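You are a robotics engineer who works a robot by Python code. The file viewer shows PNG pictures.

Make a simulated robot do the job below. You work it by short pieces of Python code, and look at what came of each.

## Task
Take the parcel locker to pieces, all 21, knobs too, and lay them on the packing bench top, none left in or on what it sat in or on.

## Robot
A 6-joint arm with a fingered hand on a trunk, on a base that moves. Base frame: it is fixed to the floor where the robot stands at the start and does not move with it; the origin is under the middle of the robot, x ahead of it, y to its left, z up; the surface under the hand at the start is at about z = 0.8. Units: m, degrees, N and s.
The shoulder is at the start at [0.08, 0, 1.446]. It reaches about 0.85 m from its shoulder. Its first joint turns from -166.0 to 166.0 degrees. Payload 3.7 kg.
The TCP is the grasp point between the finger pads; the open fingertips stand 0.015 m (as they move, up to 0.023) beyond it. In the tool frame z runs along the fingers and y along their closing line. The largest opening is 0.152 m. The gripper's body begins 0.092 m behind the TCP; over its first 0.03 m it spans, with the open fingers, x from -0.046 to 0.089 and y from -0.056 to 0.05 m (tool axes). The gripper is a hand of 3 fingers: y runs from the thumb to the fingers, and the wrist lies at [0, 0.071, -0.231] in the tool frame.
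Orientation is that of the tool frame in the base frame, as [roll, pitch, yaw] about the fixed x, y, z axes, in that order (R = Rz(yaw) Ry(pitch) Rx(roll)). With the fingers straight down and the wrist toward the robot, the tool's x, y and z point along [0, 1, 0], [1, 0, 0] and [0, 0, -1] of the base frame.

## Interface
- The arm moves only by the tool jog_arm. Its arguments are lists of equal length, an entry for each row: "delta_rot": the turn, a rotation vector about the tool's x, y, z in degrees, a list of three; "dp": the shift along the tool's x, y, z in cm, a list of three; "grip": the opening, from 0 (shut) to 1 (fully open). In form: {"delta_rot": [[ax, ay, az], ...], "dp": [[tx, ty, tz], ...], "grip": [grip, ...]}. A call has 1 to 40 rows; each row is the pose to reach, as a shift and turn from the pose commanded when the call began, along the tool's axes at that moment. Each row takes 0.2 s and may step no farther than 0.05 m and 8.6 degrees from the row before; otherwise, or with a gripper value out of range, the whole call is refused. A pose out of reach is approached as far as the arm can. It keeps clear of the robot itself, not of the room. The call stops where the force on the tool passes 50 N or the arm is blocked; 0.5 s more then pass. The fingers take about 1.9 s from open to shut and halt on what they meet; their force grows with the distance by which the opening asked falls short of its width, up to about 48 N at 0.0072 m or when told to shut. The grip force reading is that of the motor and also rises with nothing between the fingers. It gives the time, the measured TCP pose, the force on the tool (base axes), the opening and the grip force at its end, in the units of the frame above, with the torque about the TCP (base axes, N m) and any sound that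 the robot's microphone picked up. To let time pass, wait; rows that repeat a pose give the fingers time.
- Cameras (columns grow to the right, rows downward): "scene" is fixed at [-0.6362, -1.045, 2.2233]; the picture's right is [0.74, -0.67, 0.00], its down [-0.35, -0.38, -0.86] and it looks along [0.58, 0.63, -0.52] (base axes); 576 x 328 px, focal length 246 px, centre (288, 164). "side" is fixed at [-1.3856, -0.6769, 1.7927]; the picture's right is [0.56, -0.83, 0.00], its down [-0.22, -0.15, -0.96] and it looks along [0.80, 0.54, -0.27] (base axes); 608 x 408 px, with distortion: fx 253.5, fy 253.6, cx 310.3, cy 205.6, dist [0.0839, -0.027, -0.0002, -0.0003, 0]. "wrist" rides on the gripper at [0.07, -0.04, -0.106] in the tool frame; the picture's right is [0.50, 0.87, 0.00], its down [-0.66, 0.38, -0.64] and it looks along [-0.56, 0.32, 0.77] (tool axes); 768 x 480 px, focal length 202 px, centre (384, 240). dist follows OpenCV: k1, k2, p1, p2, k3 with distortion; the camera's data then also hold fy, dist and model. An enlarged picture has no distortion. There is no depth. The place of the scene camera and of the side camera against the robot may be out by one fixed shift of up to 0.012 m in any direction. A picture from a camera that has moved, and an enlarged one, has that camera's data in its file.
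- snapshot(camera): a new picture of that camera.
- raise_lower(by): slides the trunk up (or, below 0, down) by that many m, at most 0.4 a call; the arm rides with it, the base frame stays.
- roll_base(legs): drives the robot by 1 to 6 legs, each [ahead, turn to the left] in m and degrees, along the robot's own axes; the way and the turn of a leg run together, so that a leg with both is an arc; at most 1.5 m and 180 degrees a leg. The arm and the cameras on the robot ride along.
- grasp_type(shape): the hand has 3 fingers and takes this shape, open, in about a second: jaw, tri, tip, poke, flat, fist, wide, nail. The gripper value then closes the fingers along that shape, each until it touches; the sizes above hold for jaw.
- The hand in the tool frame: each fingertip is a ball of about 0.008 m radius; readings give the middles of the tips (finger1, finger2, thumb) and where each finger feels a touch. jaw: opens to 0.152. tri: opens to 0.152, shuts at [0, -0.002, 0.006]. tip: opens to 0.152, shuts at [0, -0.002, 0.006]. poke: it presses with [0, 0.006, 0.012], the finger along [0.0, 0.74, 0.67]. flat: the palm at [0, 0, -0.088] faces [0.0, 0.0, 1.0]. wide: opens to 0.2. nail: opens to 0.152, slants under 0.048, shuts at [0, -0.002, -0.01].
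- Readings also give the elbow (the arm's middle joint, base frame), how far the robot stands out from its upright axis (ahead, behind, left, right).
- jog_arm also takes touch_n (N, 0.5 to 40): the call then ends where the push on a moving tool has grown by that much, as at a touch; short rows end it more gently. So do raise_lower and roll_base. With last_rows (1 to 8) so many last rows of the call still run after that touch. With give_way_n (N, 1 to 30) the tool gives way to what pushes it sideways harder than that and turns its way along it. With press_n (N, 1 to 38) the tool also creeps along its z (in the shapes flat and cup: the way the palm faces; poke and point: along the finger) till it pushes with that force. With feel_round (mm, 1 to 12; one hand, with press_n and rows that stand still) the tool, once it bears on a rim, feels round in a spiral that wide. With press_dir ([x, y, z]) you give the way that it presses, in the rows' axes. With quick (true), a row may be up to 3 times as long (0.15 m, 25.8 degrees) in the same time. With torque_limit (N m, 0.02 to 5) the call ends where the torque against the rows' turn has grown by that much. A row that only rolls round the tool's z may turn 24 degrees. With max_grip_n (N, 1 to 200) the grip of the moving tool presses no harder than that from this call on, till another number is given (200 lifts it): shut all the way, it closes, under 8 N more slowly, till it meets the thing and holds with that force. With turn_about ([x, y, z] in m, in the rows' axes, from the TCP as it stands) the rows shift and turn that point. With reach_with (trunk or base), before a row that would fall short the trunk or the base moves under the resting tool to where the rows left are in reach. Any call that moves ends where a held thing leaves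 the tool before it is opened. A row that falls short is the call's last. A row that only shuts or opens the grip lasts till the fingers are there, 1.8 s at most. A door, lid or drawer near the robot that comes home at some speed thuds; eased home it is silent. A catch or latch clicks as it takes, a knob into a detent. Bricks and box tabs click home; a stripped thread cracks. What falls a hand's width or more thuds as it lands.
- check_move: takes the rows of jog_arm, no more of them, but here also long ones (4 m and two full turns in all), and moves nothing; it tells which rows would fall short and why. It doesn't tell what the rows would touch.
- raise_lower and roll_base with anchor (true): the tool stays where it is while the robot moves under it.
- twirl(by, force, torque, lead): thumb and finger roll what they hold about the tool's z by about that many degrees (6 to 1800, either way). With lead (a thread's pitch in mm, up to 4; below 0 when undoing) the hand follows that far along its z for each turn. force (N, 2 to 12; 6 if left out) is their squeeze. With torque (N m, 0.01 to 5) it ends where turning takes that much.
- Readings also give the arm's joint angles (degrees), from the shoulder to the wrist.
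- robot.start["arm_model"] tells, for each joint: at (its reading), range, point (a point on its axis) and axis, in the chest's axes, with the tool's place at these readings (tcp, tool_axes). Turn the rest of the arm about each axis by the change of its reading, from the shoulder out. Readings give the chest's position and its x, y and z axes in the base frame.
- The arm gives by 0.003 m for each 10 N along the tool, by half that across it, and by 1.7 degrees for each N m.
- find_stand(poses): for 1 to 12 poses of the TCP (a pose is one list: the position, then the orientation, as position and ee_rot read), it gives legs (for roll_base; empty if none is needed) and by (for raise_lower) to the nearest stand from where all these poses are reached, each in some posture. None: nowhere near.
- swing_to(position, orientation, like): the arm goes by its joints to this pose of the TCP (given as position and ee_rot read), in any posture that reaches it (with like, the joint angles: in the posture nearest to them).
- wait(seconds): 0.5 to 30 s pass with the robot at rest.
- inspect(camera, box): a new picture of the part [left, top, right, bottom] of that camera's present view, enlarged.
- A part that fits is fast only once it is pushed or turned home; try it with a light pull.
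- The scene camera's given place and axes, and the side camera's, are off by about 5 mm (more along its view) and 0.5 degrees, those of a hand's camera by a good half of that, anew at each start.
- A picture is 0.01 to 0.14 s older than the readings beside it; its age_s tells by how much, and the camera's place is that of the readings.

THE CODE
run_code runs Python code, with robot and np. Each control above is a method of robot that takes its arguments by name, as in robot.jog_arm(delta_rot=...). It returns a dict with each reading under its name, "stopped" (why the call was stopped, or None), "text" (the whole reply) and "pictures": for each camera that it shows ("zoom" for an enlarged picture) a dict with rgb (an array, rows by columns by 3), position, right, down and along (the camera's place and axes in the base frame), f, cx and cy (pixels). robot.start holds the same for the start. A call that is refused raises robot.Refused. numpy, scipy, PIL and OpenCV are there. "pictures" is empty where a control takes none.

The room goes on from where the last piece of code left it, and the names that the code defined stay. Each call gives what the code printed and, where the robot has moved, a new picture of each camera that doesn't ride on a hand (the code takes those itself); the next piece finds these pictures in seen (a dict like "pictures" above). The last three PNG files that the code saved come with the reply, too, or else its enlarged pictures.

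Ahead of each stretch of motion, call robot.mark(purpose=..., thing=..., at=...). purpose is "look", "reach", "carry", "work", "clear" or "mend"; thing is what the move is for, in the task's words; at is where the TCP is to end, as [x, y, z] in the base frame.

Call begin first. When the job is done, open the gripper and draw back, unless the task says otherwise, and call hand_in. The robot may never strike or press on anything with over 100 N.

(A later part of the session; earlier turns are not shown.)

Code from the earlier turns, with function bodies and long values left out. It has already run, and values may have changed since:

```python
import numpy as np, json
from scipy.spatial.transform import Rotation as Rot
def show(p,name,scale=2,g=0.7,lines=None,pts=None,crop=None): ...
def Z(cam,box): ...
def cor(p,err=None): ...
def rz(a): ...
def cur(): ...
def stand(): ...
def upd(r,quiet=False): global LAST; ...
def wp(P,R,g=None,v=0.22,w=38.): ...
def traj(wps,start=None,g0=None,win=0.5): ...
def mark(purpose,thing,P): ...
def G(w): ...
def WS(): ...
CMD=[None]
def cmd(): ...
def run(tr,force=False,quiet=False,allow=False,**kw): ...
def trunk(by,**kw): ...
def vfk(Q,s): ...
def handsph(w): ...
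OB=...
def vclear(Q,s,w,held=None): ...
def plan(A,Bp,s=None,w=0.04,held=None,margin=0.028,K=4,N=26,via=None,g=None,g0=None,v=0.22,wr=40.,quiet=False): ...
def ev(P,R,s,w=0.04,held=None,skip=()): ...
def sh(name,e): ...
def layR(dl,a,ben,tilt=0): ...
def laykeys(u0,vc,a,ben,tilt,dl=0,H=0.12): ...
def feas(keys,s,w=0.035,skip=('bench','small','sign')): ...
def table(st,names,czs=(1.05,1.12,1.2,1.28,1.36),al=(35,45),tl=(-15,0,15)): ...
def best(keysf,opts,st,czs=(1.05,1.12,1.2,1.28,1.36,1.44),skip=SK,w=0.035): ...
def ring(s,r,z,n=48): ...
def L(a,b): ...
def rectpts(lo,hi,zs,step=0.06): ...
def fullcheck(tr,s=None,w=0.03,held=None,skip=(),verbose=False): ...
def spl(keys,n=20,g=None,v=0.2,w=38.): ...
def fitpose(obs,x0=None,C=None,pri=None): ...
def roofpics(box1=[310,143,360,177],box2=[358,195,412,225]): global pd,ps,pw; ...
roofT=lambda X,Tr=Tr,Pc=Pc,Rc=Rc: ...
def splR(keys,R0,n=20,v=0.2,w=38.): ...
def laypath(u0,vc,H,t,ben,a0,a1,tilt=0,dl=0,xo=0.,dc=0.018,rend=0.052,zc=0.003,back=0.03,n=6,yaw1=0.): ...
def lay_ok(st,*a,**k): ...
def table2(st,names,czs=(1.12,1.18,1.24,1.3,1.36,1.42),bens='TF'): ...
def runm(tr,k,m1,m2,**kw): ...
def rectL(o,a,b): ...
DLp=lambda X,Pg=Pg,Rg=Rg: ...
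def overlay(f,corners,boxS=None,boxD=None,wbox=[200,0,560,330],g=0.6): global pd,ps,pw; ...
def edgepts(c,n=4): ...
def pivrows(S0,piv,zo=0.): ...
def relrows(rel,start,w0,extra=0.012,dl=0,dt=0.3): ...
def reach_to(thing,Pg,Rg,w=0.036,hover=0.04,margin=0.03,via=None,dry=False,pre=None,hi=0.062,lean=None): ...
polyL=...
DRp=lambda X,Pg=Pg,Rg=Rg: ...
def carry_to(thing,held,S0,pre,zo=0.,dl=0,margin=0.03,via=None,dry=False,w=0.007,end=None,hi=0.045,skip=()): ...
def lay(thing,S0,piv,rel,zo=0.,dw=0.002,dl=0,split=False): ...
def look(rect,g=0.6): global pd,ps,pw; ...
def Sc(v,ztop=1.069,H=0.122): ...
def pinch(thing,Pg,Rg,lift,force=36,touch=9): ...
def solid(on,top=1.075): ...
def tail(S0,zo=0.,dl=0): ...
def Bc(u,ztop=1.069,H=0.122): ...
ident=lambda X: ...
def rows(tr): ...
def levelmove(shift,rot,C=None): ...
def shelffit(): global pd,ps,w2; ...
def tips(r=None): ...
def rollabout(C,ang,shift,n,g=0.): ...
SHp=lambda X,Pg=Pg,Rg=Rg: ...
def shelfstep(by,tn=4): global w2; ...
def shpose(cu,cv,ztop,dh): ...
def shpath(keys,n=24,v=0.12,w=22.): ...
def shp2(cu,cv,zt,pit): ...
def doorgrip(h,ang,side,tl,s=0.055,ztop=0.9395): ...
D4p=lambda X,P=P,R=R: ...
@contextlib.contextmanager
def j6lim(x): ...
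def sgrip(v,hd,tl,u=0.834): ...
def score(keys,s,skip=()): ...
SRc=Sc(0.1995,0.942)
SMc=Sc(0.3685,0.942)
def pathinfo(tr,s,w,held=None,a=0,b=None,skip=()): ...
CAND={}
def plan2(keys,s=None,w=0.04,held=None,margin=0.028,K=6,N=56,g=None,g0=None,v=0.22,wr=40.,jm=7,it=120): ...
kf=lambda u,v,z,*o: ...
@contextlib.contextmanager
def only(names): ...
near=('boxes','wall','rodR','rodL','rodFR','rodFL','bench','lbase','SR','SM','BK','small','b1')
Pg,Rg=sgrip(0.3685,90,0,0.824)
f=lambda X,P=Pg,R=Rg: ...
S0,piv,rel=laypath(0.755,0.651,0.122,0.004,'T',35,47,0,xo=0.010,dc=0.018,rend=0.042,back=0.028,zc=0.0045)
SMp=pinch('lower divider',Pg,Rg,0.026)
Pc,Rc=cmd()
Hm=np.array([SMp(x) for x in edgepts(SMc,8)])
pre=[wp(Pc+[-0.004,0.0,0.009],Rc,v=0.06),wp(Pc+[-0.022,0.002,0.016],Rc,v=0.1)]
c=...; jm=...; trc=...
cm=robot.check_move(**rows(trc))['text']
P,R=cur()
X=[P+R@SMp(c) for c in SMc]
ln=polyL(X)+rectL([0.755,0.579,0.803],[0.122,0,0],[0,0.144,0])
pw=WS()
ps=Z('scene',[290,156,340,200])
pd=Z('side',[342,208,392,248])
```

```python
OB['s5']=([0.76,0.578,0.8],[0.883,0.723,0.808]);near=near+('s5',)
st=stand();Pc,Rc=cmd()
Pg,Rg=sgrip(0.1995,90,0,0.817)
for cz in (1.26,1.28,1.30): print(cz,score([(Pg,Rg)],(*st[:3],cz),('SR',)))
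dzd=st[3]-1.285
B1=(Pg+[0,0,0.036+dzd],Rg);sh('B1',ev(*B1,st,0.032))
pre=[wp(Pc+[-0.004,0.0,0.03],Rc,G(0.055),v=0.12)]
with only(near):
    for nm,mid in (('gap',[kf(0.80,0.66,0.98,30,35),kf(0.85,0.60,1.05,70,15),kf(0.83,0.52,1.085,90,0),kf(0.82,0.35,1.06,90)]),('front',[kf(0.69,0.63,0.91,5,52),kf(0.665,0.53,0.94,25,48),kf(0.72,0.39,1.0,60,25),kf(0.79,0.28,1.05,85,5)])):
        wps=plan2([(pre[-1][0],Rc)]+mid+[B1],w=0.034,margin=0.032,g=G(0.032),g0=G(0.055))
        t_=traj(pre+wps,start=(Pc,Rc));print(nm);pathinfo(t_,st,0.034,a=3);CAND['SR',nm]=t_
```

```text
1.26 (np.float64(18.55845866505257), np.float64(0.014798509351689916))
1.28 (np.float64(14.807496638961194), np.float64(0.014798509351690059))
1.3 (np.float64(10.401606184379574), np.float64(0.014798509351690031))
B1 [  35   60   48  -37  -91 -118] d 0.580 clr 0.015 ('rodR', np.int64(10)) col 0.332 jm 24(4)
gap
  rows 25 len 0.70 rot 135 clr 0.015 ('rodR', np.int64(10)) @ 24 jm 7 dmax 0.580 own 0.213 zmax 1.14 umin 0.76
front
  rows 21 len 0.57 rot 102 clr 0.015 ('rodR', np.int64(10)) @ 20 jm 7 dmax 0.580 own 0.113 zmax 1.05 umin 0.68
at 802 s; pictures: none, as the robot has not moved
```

```python
with only(near): fullcheck(CAND['SR','front'],w=0.036,verbose=True)
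f=lambda X,P=Pg,R=Rg:(np.array(X)-P)@R
Hr=np.array([f(x) for x in edgepts(SRc,8)])
for zc in (0.0045,0.009):
    S0,piv,rel=laypath(0.625,0.651,0.122,0.004,'T',35,47,0,xo=0.017,dc=0.018,rend=0.042,back=0.028,zc=zc)
    print(zc,np.round([S0[0]+S0[1]@f(c) for c in SRc],4).tolist())
    print([ (np.round(k[0],4).tolist(),round(k[2],3)) for k in piv[-2:]+list(rel)])
s2=(*st[:3],1.38);A1=(Pg+[0,0,0.095],Rg)
with only([k for k in near if k!='SR']+['s3']):
    pre=[wp(A1[0]+[-0.004,0.012,0.0],rz(-14)@Rg,v=0.08,w=25)]
    wps=plan2([pre[-1][:2],kf(0.795,0.26,1.025,50,10),kf(0.72,0.36,0.99,35,35),kf(0.635,0.50,0.94,15,54),kf(0.615,0.62,0.925,5,58),(S0[0]+[-0.018,0,0.035],S0[1])],s=s2,w=0.01,held=Hr,margin=0.03,v=0.17)
    t_=traj(pre+wps+tail(S0,0.002),start=A1,win=0.4);pathinfo(t_,s2,0.01,Hr,a=4,b=-5);fullcheck(t_,s=s2,w=0.01,held=Hr,verbose=True)
    fullcheck([(k[0],k[1],0) for k in piv+list(rel)],s=s2,w=0.04,skip=('bench','s3'))
```

```text
[0.765 0.662 0.854] [-11  21  78  -1 -96  25] d 0.514 clr 0.018 ('s5', np.int64(12)) col 0.219 jm 19(4)
[0.761 0.659 0.865] [-11  20  82  -2 -99  25] d 0.504 clr 0.029 ('s5', np.int64(12)) col 0.216 jm 16(4)
[0.748 0.648 0.876] [ -11   17   88   -3 -103   21] d 0.484 clr 0.040 ('bench', np.int64(12)) col 0.201 jm 12(4)
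[0.727 0.626 0.878] [  -9   12   96   -5 -106   15] d 0.460 clr 0.035 ('rodFL', np.int64(10)) col 0.174 jm 9(4)
[0.705 0.601 0.879] [  -7    7  103   -7 -107    6] d 0.435 clr 0.030 ('rodFL', np.int64(11)) col 0.145 jm 8(4)
[0.69  0.575 0.881] [  -3    3  108  -10 -108   -3] d 0.416 clr 0.028 ('rodFL', np.int64(9)) col 0.123 jm 7(4)
[0.685 0.549 0.885] [   1    1  111  -12 -108  -13] d 0.405 clr 0.028 ('rodFL', np.int64(9)) col 0.113 jm 7(4)
[0.688 0.523 0.89 ] [   5    2  112  -15 -108  -23] d 0.401 clr 0.031 ('rodFL', np.int64(9)) col 0.115 jm 7(4)
[0.699 0.496 0.896] [  10    4  111  -17 -108  -33] d 0.404 clr 0.037 ('rodFL', np.int64(6)) col 0.126 jm 7(4)
[0.713 0.47  0.904] [  14    7  109  -19 -108  -44] d 0.412 clr 0.040 ('rodFL', np.int64(6)) col 0.145 jm 7(4)
[0.728 0.444 0.915] [  18   12  106  -21 -108  -54] d 0.424 clr 0.055 ('rodFL', np.int64(8)) col 0.168 jm 7(4)
[0.744 0.418 0.927] [  21   17  102  -24 -108  -64] d 0.438 clr 0.069 ('lbase', np.int64(12)) col 0.193 jm 7(4)
[0.76  0.392 0.94 ] [  23   22   97  -26 -108  -74] d 0.456 clr 0.084 ('lbase', np.int64(12)) col 0.218 jm 7(4)
[0.773 0.366 0.955] [  25   28   91  -28 -107  -82] d 0.475 clr 0.091 ('rodFR', np.int64(0)) col 0.243 jm 8(4)
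[0.786 0.34  0.97 ] [  27   34   85  -30 -106  -90] d 0.495 clr 0.066 ('rodFR', np.int64(0)) col 0.265 jm 9(4)
[0.795 0.314 0.987] [  29   40   78  -32 -105  -97] d 0.516 clr 0.044 ('rodFR', np.int64(0)) col 0.284 jm 10(4)
[0.803 0.287 1.004] [  30   45   70  -34 -102 -104] d 0.535 clr 0.032 ('rodFR', np.int64(13)) col 0.301 jm 13(4)
[0.809 0.258 1.022] [  32   51   63  -35  -99 -110] d 0.553 clr 0.034 ('rodFR', np.int64(0)) col 0.315 jm 16(4)
[0.813 0.23  1.039] [  34   56   55  -36  -95 -115] d 0.568 clr 0.028 ('rodR', np.int64(10)) col 0.325 jm 20(4)
[0.816 0.211 1.05 ] [  35   59   50  -37  -92 -117] d 0.577 clr 0.017 ('rodR', np.int64(10)) col 0.331 jm 23(4)
[0.817 0.204 1.054] [  35   60   48  -37  -91 -118] d 0.580 clr 0.014 ('rodR', np.int64(10)) col 0.332 jm 24(4)
n 21 dmax 0.580 jm 7 clr 0.014 ('rodR', np.int64(10)) @ 20 own 0.113 step [ 5  6  8  3  4 10]
0.0045 [[0.647, 0.723, 0.8718], [0.647, 0.579, 0.8718], [0.7469, 0.579, 0.8019], [0.7469, 0.723, 0.8019]]
[([0.6475, 0.668, 0.8396], np.float64(0.017)), ([0.647, 0.668, 0.8334], np.float64(0.021)), ([0.6499, 0.668, 0.836], np.float64(0.029)), ([0.6496, 0.668, 0.8387], np.float64(0.037)), ([0.6462, 0.668, 0.8414], np.float64(0.045)), ([0.6429, 0.668, 0.844], np.float64(0.052)), ([0.6395, 0.668, 0.8467], np.float64(0.06)), ([0.6362, 0.668, 0.8494], np.float64(0.068))]
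0.009 [[0.647, 0.723, 0.8718], [0.647, 0.579, 0.8718], [0.7469, 0.579, 0.8019], [0.7469, 0.723, 0.8019]]
[([0.6485, 0.668, 0.8431], np.float64(0.017)), ([0.6479, 0.668, 0.8376], np.float64(0.02)), ([0.6508, 0.668, 0.8403], np.float64(0.028)), ([0.6506, 0.668, 0.843], np.float64(0.036)), ([0.6473, 0.668, 0.8457], np.float64(0.044)), ([0.644, 0.668, 0.8484], np.float64(0.052)), ([0.6407, 0.668, 0.8511], np.float64(0.06)), ([0.6374, 0.668, 0.8539], np.float64(0.068))]
  rows 33 len 0.59 rot 149 clr 0.017 ('rodR', np.int64(10)) @ 4 jm 6 dmax 0.593 own 0.039 zmax 1.03 umin 0.62
[0.817 0.206 1.025] [  35   59   43  -37  -87 -113] d 0.587 clr 0.002 ('BK', np.int64(38)) col 0.170 jm 28(4)
[0.816 0.209 1.025] [  35   60   42  -38  -89 -109] d 0.589 clr 0.004 ('BK', np.int64(38)) col 0.169 jm 26(4)
[0.814 0.213 1.025] [  34   61   39  -39  -91 -105] d 0.592 clr 0.008 ('BK', np.int64(39)) col 0.168 jm 24(4)
[0.814 0.217 1.024] [ 34  61  38 -41 -93 -99] d 0.593 clr 0.012 ('BK', np.int64(38)) col 0.168 jm 22(4)
[0.815 0.223 1.021] [ 32  60  39 -44 -96 -92] d 0.592 clr 0.017 ('rodR', np.int64(10)) col 0.167 jm 19(4)
[0.816 0.228 1.018] [ 30  59  40 -48 -99 -85] d 0.591 clr 0.017 ('rodR', np.int64(10)) col 0.168 jm 16(4)
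[0.817 0.232 1.017] [  28   57   42  -51 -101  -77] d 0.589 clr 0.020 ('rodR', np.int64(10)) col 0.168 jm 14(4)
[0.816 0.237 1.016] [  26   55   44  -54 -104  -70] d 0.586 clr 0.019 ('rodFR', np.int64(13)) col 0.168 jm 11(4)
[0.814 0.242 1.016] [  24   51   49  -58 -106  -64] d 0.578 clr 0.019 ('rodFR', np.int64(13)) col 0.168 jm 9(4)
[0.804 0.252 1.011] [  22   45   60  -60 -108  -62] d 0.559 clr 0.023 ('rodFR', np.int64(13)) col 0.168 jm 7(4)
[0.788 0.264 1.002] [  22   37   73  -58 -108  -64] d 0.527 clr 0.032 ('rodFR', np.int64(13)) col 0.167 jm 7(4)
[0.77  0.275 0.994] [  23   31   86  -54 -107  -70] d 0.492 clr 0.034 ('rodR', np.int64(38)) col 0.166 jm 8(4)
[0.753 0.285 0.99 ] [  25   25   96  -49 -106  -72] d 0.460 clr 0.029 ('rodR', np.int64(39)) col 0.165 jm 9(4)
[0.739 0.296 0.989] [  26   21  104  -43 -107  -72] d 0.431 clr 0.030 ('lbase', np.int64(15)) col 0.165 jm 8(4)
[0.726 0.31  0.987] [  28   16  110  -37 -107  -70] d 0.407 clr 0.031 ('lbase', np.int64(15)) col 0.166 jm 8(4)
[0.714 0.328 0.985] [  28   13  116  -32 -108  -66] d 0.386 clr 0.032 ('lbase', np.int64(15)) col 0.165 jm 7(4)
[0.702 0.349 0.981] [  28    8  120  -27 -108  -62] d 0.368 clr 0.033 ('lbase', np.int64(15)) col 0.145 jm 7(4)
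[0.689 0.374 0.975] [  27    4  124  -23 -109  -57] d 0.352 clr 0.031 ('lbase', np.int64(15)) col 0.124 jm 6(4)
[0.675 0.402 0.968] [  25    0  127  -19 -108  -51] d 0.340 clr 0.030 ('lbase', np.int64(15)) col 0.103 jm 7(4)
[0.663 0.429 0.961] [  22   -3  129  -17 -108  -44] d 0.331 clr 0.031 ('lbase', np.int64(15)) col 0.084 jm 7(4)
[0.652 0.457 0.954] [  17   -6  130  -15 -108  -37] d 0.326 clr 0.033 ('lbase', np.int64(15)) col 0.067 jm 7(4)
[0.643 0.483 0.946] [  12   -9  130  -13 -108  -27] d 0.325 clr 0.032 ('rodFL', np.int64(46)) col 0.053 jm 7(4)
[0.635 0.507 0.938] [   7  -10  130  -12 -108  -17] d 0.326 clr 0.029 ('rodFL', np.int64(44)) col 0.044 jm 7(4)
[0.628 0.531 0.931] [   0  -11  129  -11 -108   -7] d 0.330 clr 0.028 ('rodFL', np.int64(43)) col 0.040 jm 7(4)
[0.623 0.555 0.926] [  -6  -11  128  -11 -108    4] d 0.335 clr 0.029 ('rodFL', np.int64(42)) col 0.039 jm 7(4)
[0.619 0.581 0.924] [ -13  -11  127  -10 -107   14] d 0.340 clr 0.030 ('rodFL', np.int64(41)) col 0.042 jm 8(4)
[0.616 0.608 0.923] [ -19  -10  125  -10 -106   23] d 0.347 clr 0.031 ('rodFL', np.int64(39)) col 0.048 jm 9(4)
[0.619 0.636 0.92 ] [ -24   -8  122  -10 -104   31] d 0.361 clr 0.028 ('lbase', np.int64(39)) col 0.060 jm 11(4)
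[0.631 0.658 0.911] [ -27   -4  116  -10 -100   36] d 0.383 clr 0.025 ('lbase', np.int64(39)) col 0.077 jm 15(4)
[0.647 0.667 0.897] [-26  -2 110 -10 -97  38] d 0.407 clr 0.023 ('bench', np.int64(15)) col 0.091 jm 18(4)
[0.656 0.668 0.884] [-25  -1 106  -9 -94  38] d 0.422 clr 0.010 ('bench', np.int64(15)) col 0.096 jm 21(4)
[0.659 0.668 0.876] [-25  -1 105  -9 -92  38] d 0.429 clr 0.002 ('bench', np.int64(15)) col 0.098 jm 23(4)
[0.66  0.668 0.874] [-25  -1 104  -9 -91  38] d 0.431 clr -0.000 ('bench', np.int64(15)) col 0.098 jm 24(4)
n 33 dmax 0.593 jm 6 clr -0.000 ('bench', np.int64(15)) @ 32 own 0.039 step [ 7  8 14  6  4 11]
n 12 dmax 0.455 jm 13 clr 0.081 ('b1', np.int64(9)) @ 5 own 0.100 step [1 1 1 1 1 1]
at 802 s; pictures: none, as the robot has not moved
```

```python
trR=CAND['SR','front']
cm=robot.check_move(**rows(trR))['text'];print(cm[:100]);assert cm.startswith('every')
r=runm(trR,2,('clear','lower divider',trR[1][0]),('reach','lower right side panel',Pg))
P,R=cur();assert np.linalg.norm(P[:2]-Pg[:2])<0.004
r=trunk(-(P[2]-Pg[2]-0.036))
ln=polyL(SRc)
pw=Z('wrist',[200,60,560,360]);show(cor(pw),'c.png',1.2,g=0.6,lines=ln)
ps=Z('scene',[312,166,362,210]);show(cor(ps),'a.png',1.6,g=0.6,lines=ln)
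pd=Z('side',[368,208,418,248]);show(cor(pd),'b.png',1.5,g=0.6,lines=ln)
```

```text
every row is in reach
fingertips at the last pose, as now bent (base frame): [[0.808, -0.086, 1.048]
rows 2 OK lo [-11  20  78  -2 -99  25] hi [-11  21  82  -1 -96  25] step [0 1 4 0 3 1] dmax 0.514 clr 0.074 h1/locker @ 1
rows 19 OK lo [ -11    1   48  -37 -108 -118] hi [ 35  60 112  -3 -91  21] step [ 5  6  8  3  4 10] dmax 0.580 clr 0.030 h0/locker @ 9
t 806.9 P [0.8164 0.2045 1.0552] z [ 0.003 -0.002 -1.   ] y [-0.004  1.    -0.002] F [-0.3  0.3  0.4] M [-0.01  0.03  0.03] w 0.0316 ff 0.0 q [  35   60   50  -37  -92 -118] stand [ 0.206  0.464 14.039  1.373] stopped None ["joints allow a turn about the tool's z of: [20.0, -50.0]", 'stops so far: 1, the hardest at 52 N']
t 808.5 P [0.8168 0.2039 0.9657] z [ 0.005 -0.002 -1.   ] y [-0.003  1.    -0.002] F [ 0.2  0.5 -0.1] M [ 0.02 -0.02 -0.02] w 0.0316 ff 0.0 q [  35   60   49  -37  -91 -118] stand [ 0.206  0.465 14.039  1.286] stopped None ['stops so far: 1, the hardest at 52 N']
at 809 s; pictures: scene, side, c.png, a.png, b.png
```

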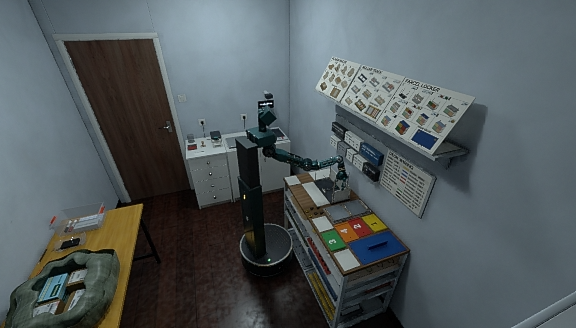

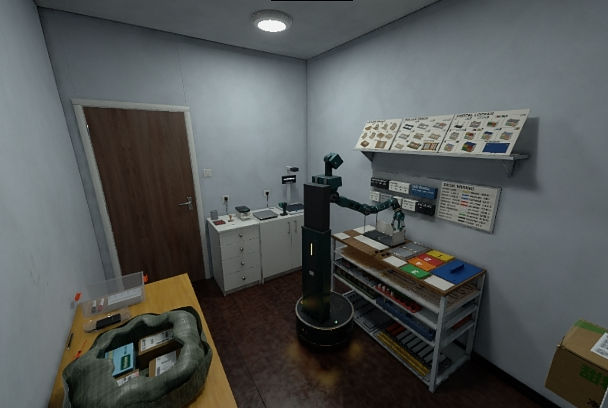

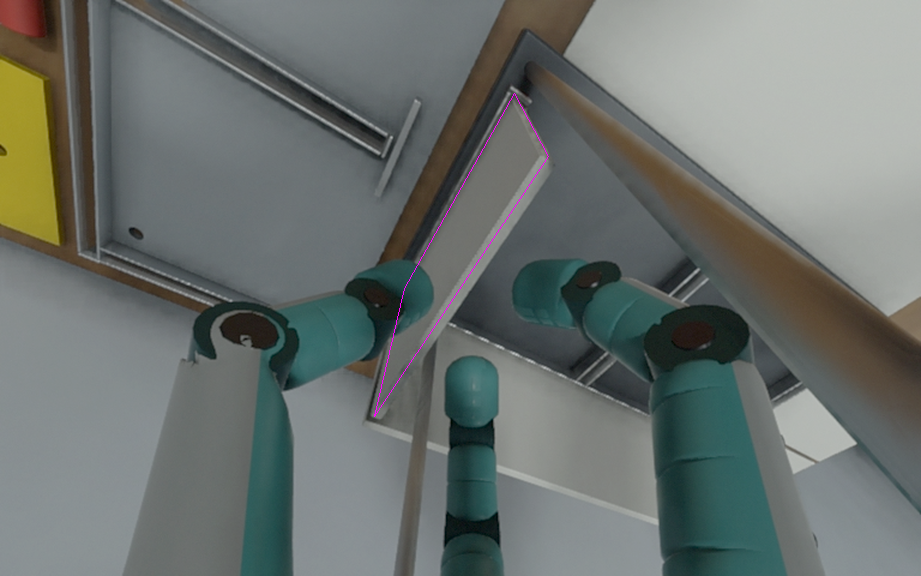

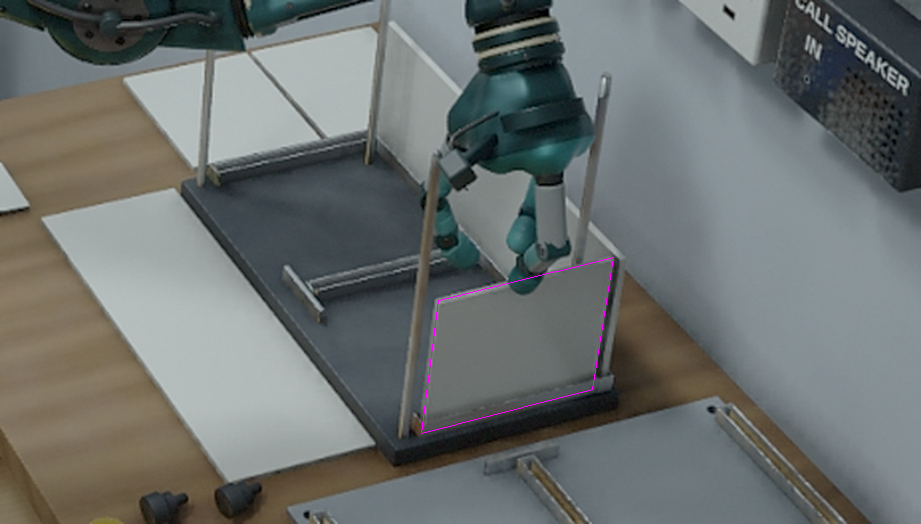

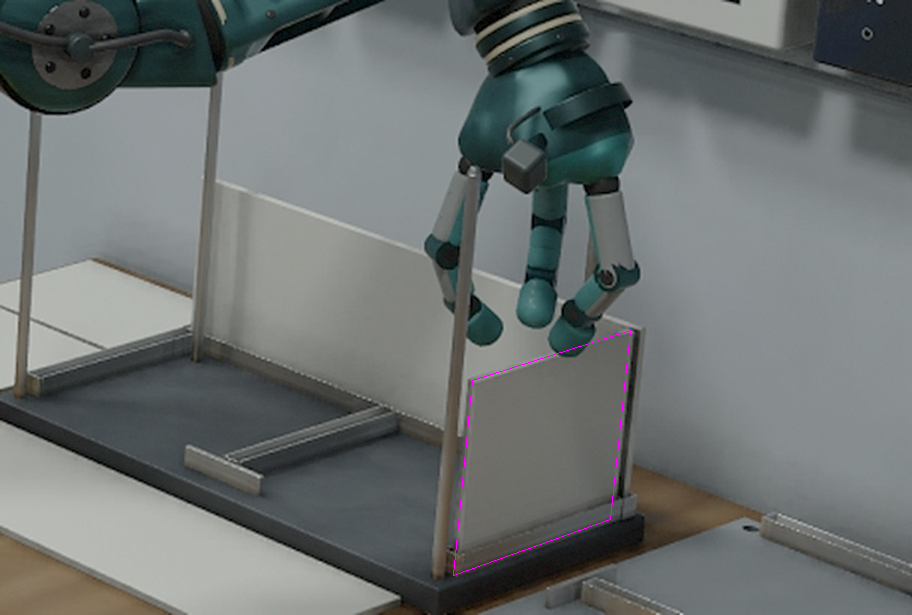

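```python
SRp=pinch('lower right side panel',Pg,Rg,0);tips()
P,R=cur();mark('work','lower right side panel',P+[0,0,0.092])
r=upd(robot.raise_lower(by=0.092,touch_n=9));CMD[0]=None;tips()
overlay(SRp,SRc,boxS=[312,156,362,200],boxD=[368,200,418,240])
OB.pop('SR');Pc,Rc=cur()
Hr=np.array([SRp(x) for x in edgepts(SRc,8)])
S0,piv,rel=laypath(0.626,0.651,0.122,0.004,'T',35,47,0,xo=0.017,dc=0.018,rend=0.042,back=0.028,zc=0.009)
with only(near+('s3',)):
    pre=[wp(Pc+[-0.004,0.008,0.0],rz(-14)@Rc,v=0.08,w=25)]
    wps=plan2([pre[-1][:2],kf(0.80,0.255,1.015,45,10),kf(0.72,0.33,0.99,30,35),kf(0.635,0.50,0.94,15,54),kf(0.615,0.62,0.925,5,58),(S0[0]+[-0.018,0,0.035],S0[1])],w=0.01,held=Hr,margin=0.03,v=0.15,wr=34)
    trc=traj(pre+wps+tail(S0,0.002),start=(Pc,Rc),win=0.4);pathinfo(trc,stand(),0.01,Hr,a=4,b=-5)
    print([(round(e['clr'],3),e['what'][0],int(e['what'][1])) for e in (ev(P,R,stand(),0.01,Hr,skip=('BK',)) for P,R,g in trc[:14])])
print(robot.check_move(**rows(trc))['text'][:200])
```

```text
rows 5 OK lo [  35   59   44  -37  -91 -118] hi [  36   60   49  -37  -86 -114] step [0 0 2 0 1 1] dmax 0.587 clr 0.035 h0/locker @ 4
t 810.0 P [0.8168 0.2055 0.93  ] z [-0.003  0.003 -1.   ] y [-0.003  1.     0.003] F [ 0.3 -0.3 -0.1] M [ 0.02 -0.    0.01] w 0.0316 ff 0.0 q [  35   59   43  -37  -86 -114] stand [ 0.206  0.465 14.039  1.286] stopped None ["joints allow a turn about the tool's z of: [10.0, -50.0]", 'stops so far: 1, the hardest at 52 N']
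t 811.9 P [0.817  0.2054 0.9297] z [-0.003  0.003 -1.   ] y [-0.003  1.     0.003] F [-0.2  0.1 -0.4] M [-0.01 -0.01 -0.02] w 0.0079 ff 35.5 q [  35   59   43  -37  -86 -114] stand [ 0.206  0.465 14.039  1.286] stopped None ['mean force: [0.15, -0.06, 0.1]', 'touch: [[0.0025, -0.0001, 0.0058], -, [0.0003, -0.0076, 0.0064]]', "joints allow a turn about the tool's z of: [10.0, -50.0]", 'stops so far: 1, the hardest at 52 N']
tips tool [[0.0047, 0.0032, 0.0043], [-0.0063, 0.0031, 0.0023], [0.0, -0.0133, 0.006]] touch [[0.0025, -0.0001, 0.0058], None, [0.0003, -0.0076, 0.0064]]
tips bench [[0.8122, 0.2086, 0.9254], [0.8232, 0.2085, 0.9274], [0.817, 0.1921, 0.9237]]
t 818.4 P [0.8168 0.2044 1.0218] z [-0.003  0.003 -1.   ] y [-0.003  1.     0.003] F [-0.2 -0.7 -1.6] M [ 0.   -0.01 -0.02] w 0.0096 ff 36.2 q [  35   59   43  -37  -86 -115] stand [ 0.205  0.465 14.039  1.377] stopped None ['touch: [[0.0024, 0.0002, 0.0054], [-0.0034, -0.0007, 0.0051], [-0.0001, -0.0082, 0.0068]]', 'stops so far: 1, the hardest at 52 N']
tips tool [[0.0047, 0.0032, 0.0043], [-0.0063, 0.0031, 0.0023], [0.0002, -0.0131, 0.0042]] touch [[0.0024, 0.0002, 0.0054], [-0.0034, -0.0007, 0.0051], [-0.0001, -0.0082, 0.0068]]
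tips bench [[0.8121, 0.2076, 1.0175], [0.8231, 0.2076, 1.0195], [0.8166, 0.1914, 1.0176]]
  rows 38 len 0.83 rot 155 clr 0.005 ('rodR', np.int64(43)) @ 10 jm 7 dmax 0.596 own 0.038 zmax 1.10 umin 0.61
[(np.float64(0.005), 'rodFR', 15), (np.float64(0.004), 'rodFR', 15), (np.float64(0.007), 'rodFR', 23), (np.float64(0.009), 'rodFR', 23), (np.float64(0.011), 'rodFR', 23), (np.float64(0.02), 'rodFR', 23), (np.float64(0.032), 'rodFR', 23), (np.float64(0.038), 'rodFR', 23), (np.float64(0.034), 'rodFR', 22), (np.float64(0.028), 'rodFR', 22), (np.float64(0.005), 'rodR', 43), (np.float64(0.014), 'rodR', 43), (np.float64(0.034), 'rodR', 29), (np.float64(0.04), 'boxes', 34)]
every row is in reach
fingertips at the last pose, as now bent (base frame): [[0.873, 0.372, 0.873], [0.867, 0.363, 0.875], [0.863, 0.371, 0.86]]
at 818 s; pictures: scene, side, a.png, b.png, c.png
```

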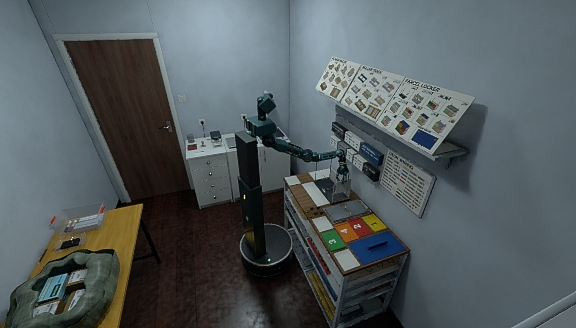

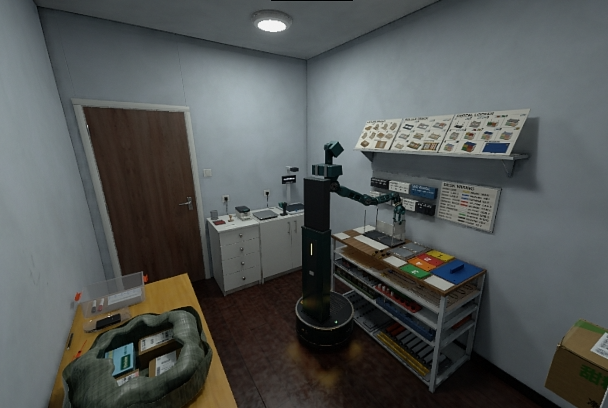

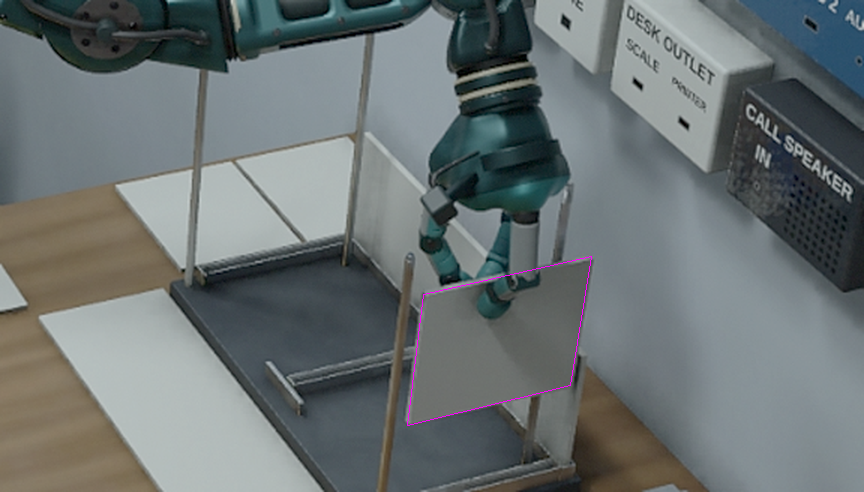

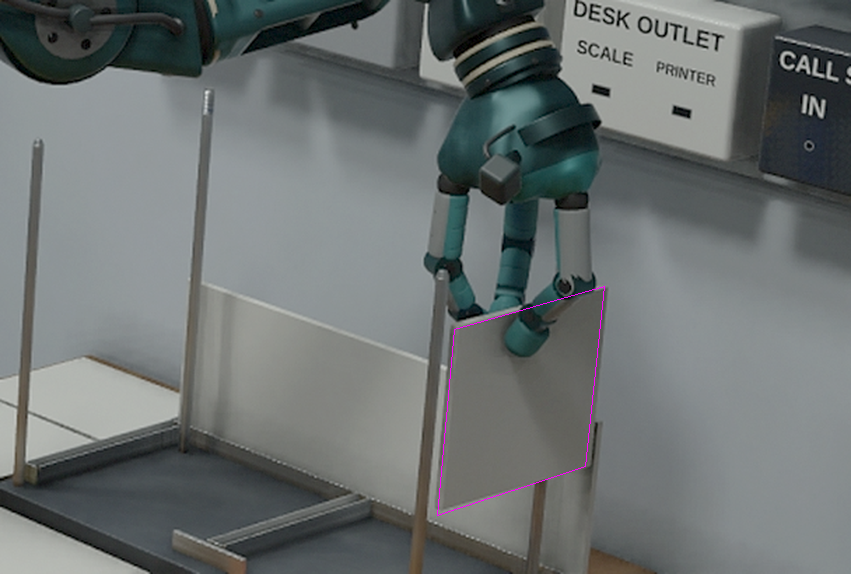

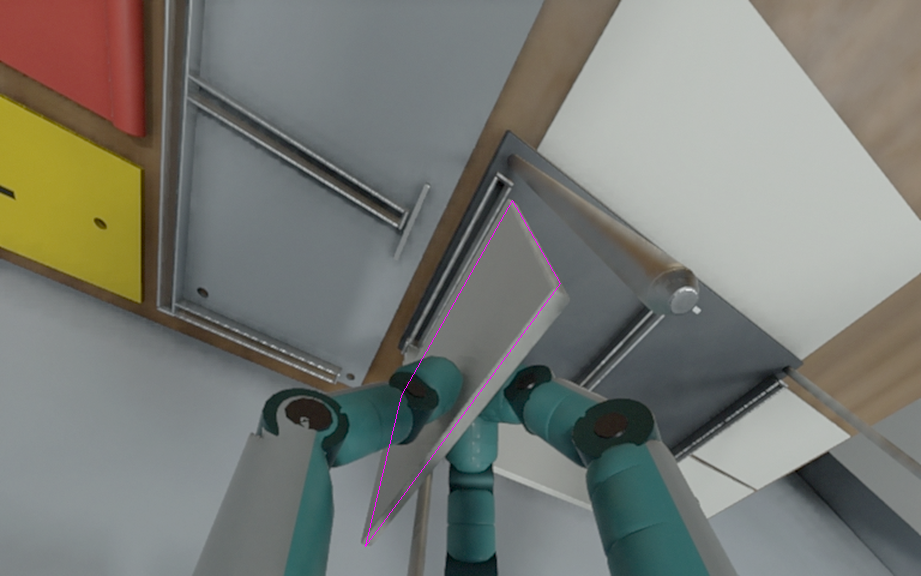

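```python
def plate(f,c,na,nb):
    c=np.array(c,float);return np.array([f(c[0]+(c[1]-c[0])*a+(c[3]-c[0])*b) for a in np.linspace(0,1,na) for b in np.linspace(0,1,nb)])
def dense(tr,start,k=4):
    out=[];prev=(start[0],start[1],0)
    for t in tr:
        rv=Rot.from_matrix(prev[1].T@t[1]).as_rotvec()
        for a in np.linspace(0,1,k+1)[1:]: out.append((prev[0]+(t[0]-prev[0])*a,prev[1]@Rot.from_rotvec(rv*a).as_matrix(),t[2]))
        prev=t
    return out
Hp=plate(SRp,SRc,9,4);Hd=plate(SRp,SRc,19,13)
with only(near+('s3',)):
    pre=[wp(Pc+[-0.003,0.008,0.0],rz(-14)@Rc,v=0.08,w=25)]
    wps=plan2([pre[-1][:2],kf(0.795,0.26,1.025,50,10),kf(0.72,0.36,0.99,35,35),kf(0.635,0.50,0.94,15,54),kf(0.615,0.62,0.925,5,58),(S0[0]+[-0.018,0,0.035],S0[1])],w=0.01,held=Hr,margin=0.03,v=0.15,wr=34)
    trc=traj(pre+wps+tail(S0,0.002),start=(Pc,Rc),win=0.4);pathinfo(trc,stand(),0.01,Hr,a=4,b=-5)
    es=[ev(P,R,stand(),0.01,Hd) for P,R,g in dense(trc,(Pc,Rc),3)]
    print([(int(e['clr']*1000),e['what'][0]) for e in es])
print(np.round([t[0] for t in trc[::3]],3).tolist())
print(robot.check_move(**rows(trc))['text'][:200])
```

```text
rows 36 len 0.65 rot 136 clr 0.019 ('rodR', np.int64(10)) @ 4 jm 7 dmax 0.595 own 0.039 zmax 1.09 umin 0.62
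[(2, 'BK'), (2, 'BK'), (2, 'BK'), (3, 'BK'), (3, 'BK'), (4, 'rodFR'), (4, 'rodFR'), (5, 'rodFR'), (7, 'rodFR'), (9, 'rodFR'), (11, 'rodFR'), (13, 'rodFR'), (15, 'rodFR'), (17, 'rodFR'), (18, 'rodR'), (19, 'rodR'), (20, 'rodR'), (22, 'rodR'), (25, 'rodR'), (28, 'rodR'), (28, 'rodR'), (28, 'rodR'), (28, 'rodFR'), (28, 'rodFR'), (27, 'rodFR'), (27, 'rodFR'), (28, 'rodFR'), (28, 'rodFR'), (28, 'rodR'), (28, 'rodR'), (28, 'rodR'), (29, 'rodFR'), (29, 'rodR'), (29, 'rodFR'), (30, 'rodFR'), (29, 'rodR'), (29, 'rodR'), (28, 'rodR'), (29, 'rodR'), (28, 'rodR'), (28, 'rodR'), (29, 'rodR'), (30, 'rodR'), (32, 'rodR'), (36, 'rodR'), (39, 'rodR'), (40, 'rodFR'), (41, 'rodFR'), (45, 'rodFR'), (48, 'rodFR'), (52, 'rodFR'), (57, 'rodFR'), (62, 'rodFR'), (62, 'lbase'), (59, 'lbase'), (57, 'lbase'), (54, 'lbase'), (52, 'lbase'), (49, 'lbase'), (47, 'lbase'), (44, 'lbase'), (42, 'lbase'), (40, 'lbase'), (38, 'lbase'), (36, 'lbase'), (35, 'lbase'), (33, 'lbase'), (32, 'lbase'), (31, 'lbase'), (30, 'lbase'), (30, 'lbase'), (30, 'lbase'), (29, 'rodFL'), (29, 'rodFL'), (29, 'rodFL'), (29, 'rodFL'), (28, 'rodFL'), (28, 'rodFL'), (28, 'rodFL'), (28, 'rodFL'), (29, 'rodFL'), (28, 'rodFL'), (29, 'rodFL'), (29, 'rodFL'), (29, 'rodFL'), (29, 'rodFL'), (29, 'rodFL'), (29, 'rodFL'), (29, 'rodFL'), (29, 'rodFL'), (28, 'rodFL'), (28, 'lbase'), (27, 'lbase'), (24, 'lbase'), (23, 'lbase'), (24, 'lbase'), (23, 'lbase'), (23, 'lbase'), (21, 'bench'), (17, 'bench'), (13, 'bench'), (9, 'bench'), (6, 'bench'), (3, 'bench'), (1, 'bench'), (0, 'bench'), (0, 'bench'), (0, 'bench')]
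[[0.817, 0.205, 1.022], [0.813, 0.213, 1.027], [0.81, 0.225, 1.062], [0.801, 0.244, 1.084], [0.767, 0.271, 1.074], [0.724, 0.314, 1.03], [0.686, 0.37, 0.993], [0.657, 0.432, 0.964], [0.636, 0.498, 0.939], [0.622, 0.567, 0.926], [0.621, 0.642, 0.919], [0.658, 0.668, 0.884]]
every row is in reach
fingertips at the last pose, as now bent (base frame): [[0.873, 0.372, 0.873], [0.867, 0.363, 0.875], [0.863, 0.371, 0.86]]
at 818 s; pictures: scene, side
```

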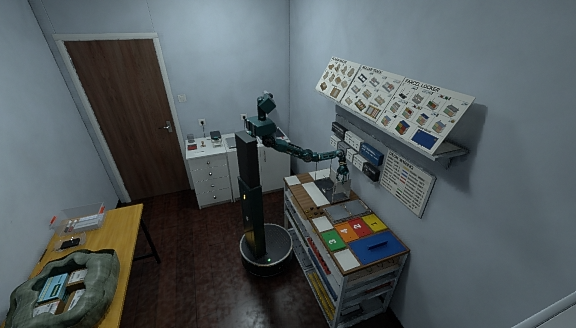

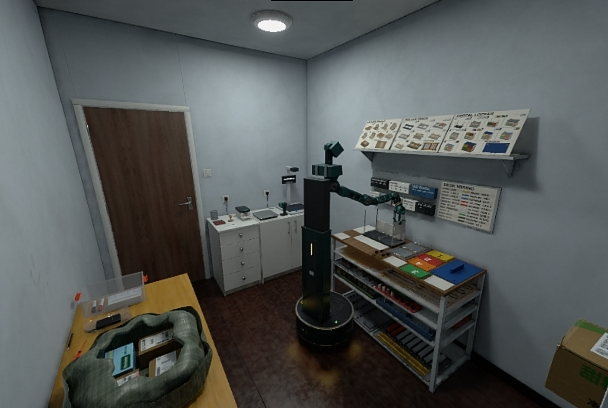

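```python
mark('carry','lower right side panel',piv[-1][0])
r=run(trc)
P,R=cur();X=[P+R@SRp(c) for c in SRc];print(np.round(X,4).tolist())
ln=polyL(X)+rectL([0.626,0.579,0.803],[0.122,0,0],[0,0.144,0])
pw=WS();show(cor(pw),'c.png',1.4,g=0.6,lines=ln)
ps=Z('scene',[280,160,330,204]);show(cor(ps),'a.png',1.6,g=0.6,lines=ln)
pd=Z('side',[330,212,380,252]);show(cor(pd),'b.png',1.5,g=0.6,lines=ln)
```

```text
rows 36 OK lo [ -27  -11   37  -55 -108 -113] hi [ 35  62 131  -9 -87  38] step [5 5 9 5 5 8] dmax 0.595 clr 0.039 elbow/column @ 26
t 826.1 P [0.6622 0.6681 0.8739] z [ 0.819 -0.004 -0.574] y [ 0.574 -0.003  0.819] F [ 0.5  0.7 -1. ] M [-0.01 -0.04  0.01] w 0.0095 ff 36.0 q [-25   0 104  -9 -92  38] stand [ 0.205  0.465 14.039  1.377] stopped None ['touch: [[0.0036, 0.0, 0.0048], [-0.0027, -0.0015, 0.0057], [-0.0004, -0.0082, 0.0055]]', "joints allow a turn about the tool's z of: [110.0, -230.0]", 'stops so far: 1, the hardest at 52 N']
[[0.6492, 0.7231, 0.8762], [0.648, 0.5791, 0.8762], [0.7477, 0.5783, 0.8059], [0.7489, 0.7223, 0.8059]]
at 826 s; pictures: scene, side, c.png, a.png, b.png
```

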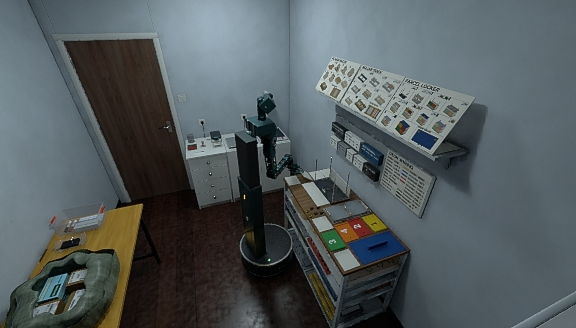

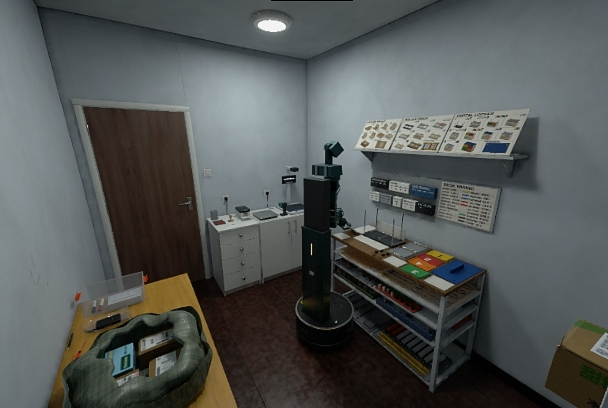

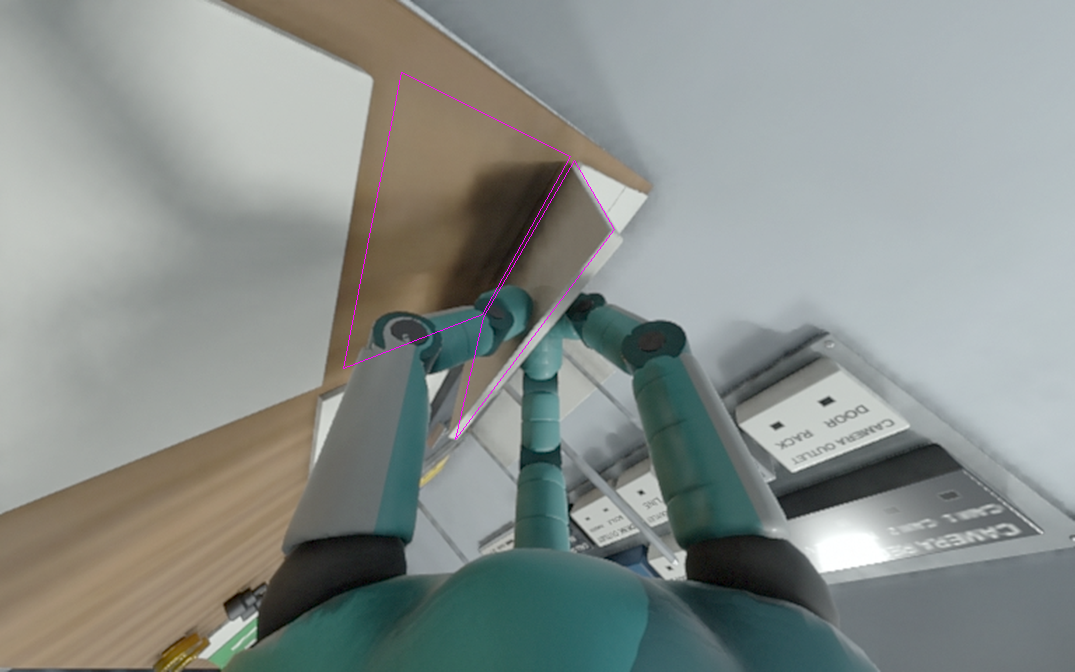

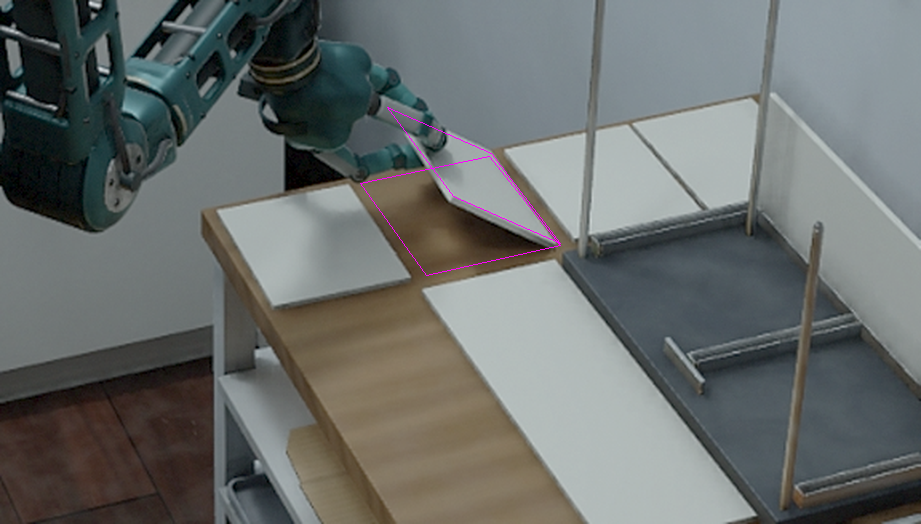

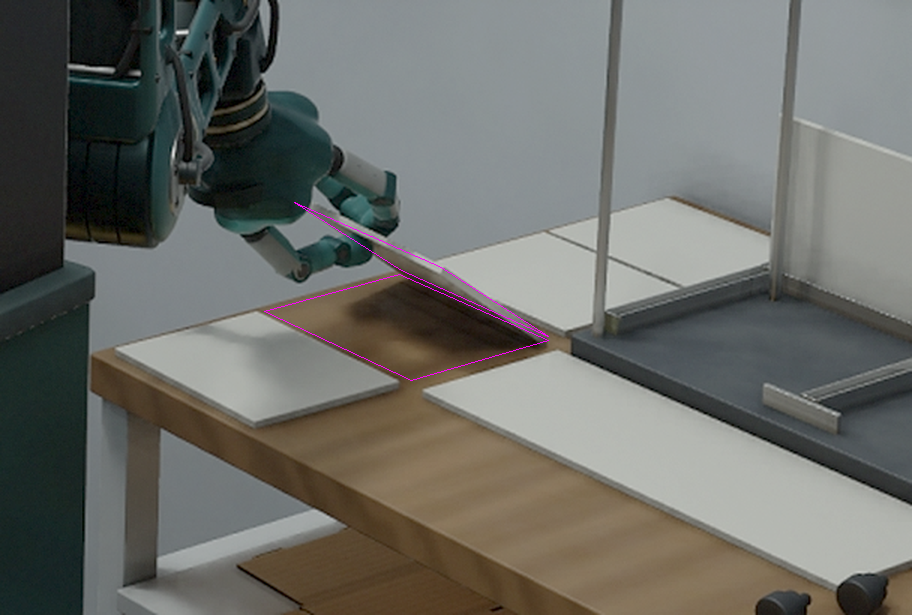

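```python
r=lay('lower right side panel',S0,piv,rel,zo=0.,dw=0.)
look((0.626,0.748,0.579,0.723))
```

```text
rows 9 OK lo [-24   0  98  -8 -98  35] hi [-21   3 104  -2 -92  37] step [0 1 1 1 1 0] dmax 0.452 clr 0.061 h0/bench @ 8
t 828.3 P [0.6502 0.6681 0.8381] z [ 0.691 -0.002 -0.723] y [ 0.723 -0.002  0.691] F [0.2 0.4 0.6] M [ 0.04 -0.08  0.  ] w 0.0194 ff 0.2 q [-22   3  98  -2 -98  36] stand [ 0.205  0.465 14.039  1.377] stopped None ['touch: [[0.0098, -0.0001, 0.0143], -, [-0.0002, -0.0166, 0.0004]]', "joints allow a turn about the tool's z of: [110.0, -210.0]", 'stops so far: 1, the hardest at 52 N']
: [[0.009, 0.0042, 0.0041], [-0.0076, 0.0045, 0.0019], [0.0, -0.0201, 0.0055]]
touch: [[0.0098, -0.0001, 0.0143], -, [-0.0002, -0.0166, 0.0004]]

rows 9 OK lo [ -22    2   98   -2 -103   34] hi [-21   4 103  -2 -99  36] step [0 0 1 0 0 0] dmax 0.453 clr 0.062 h0/bench @ 0
t 830.7 P [0.6392 0.669  0.8531] z [ 0.681 -0.007 -0.733] y [ 0.733 -0.002  0.681] F [-0.1  1.5  0.1] M [-0.02  0.02  0.01] w 0.0674 ff 0.0 q [ -23    2  102   -2 -103   36] stand [ 0.205  0.465 14.039  1.377] stopped None ["joints allow a turn about the tool's z of: [120.0, -210.0]", 'stops so far: 1, the hardest at 52 N']
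at 831 s; pictures: scene, side, a.png, b.png, c.png
```

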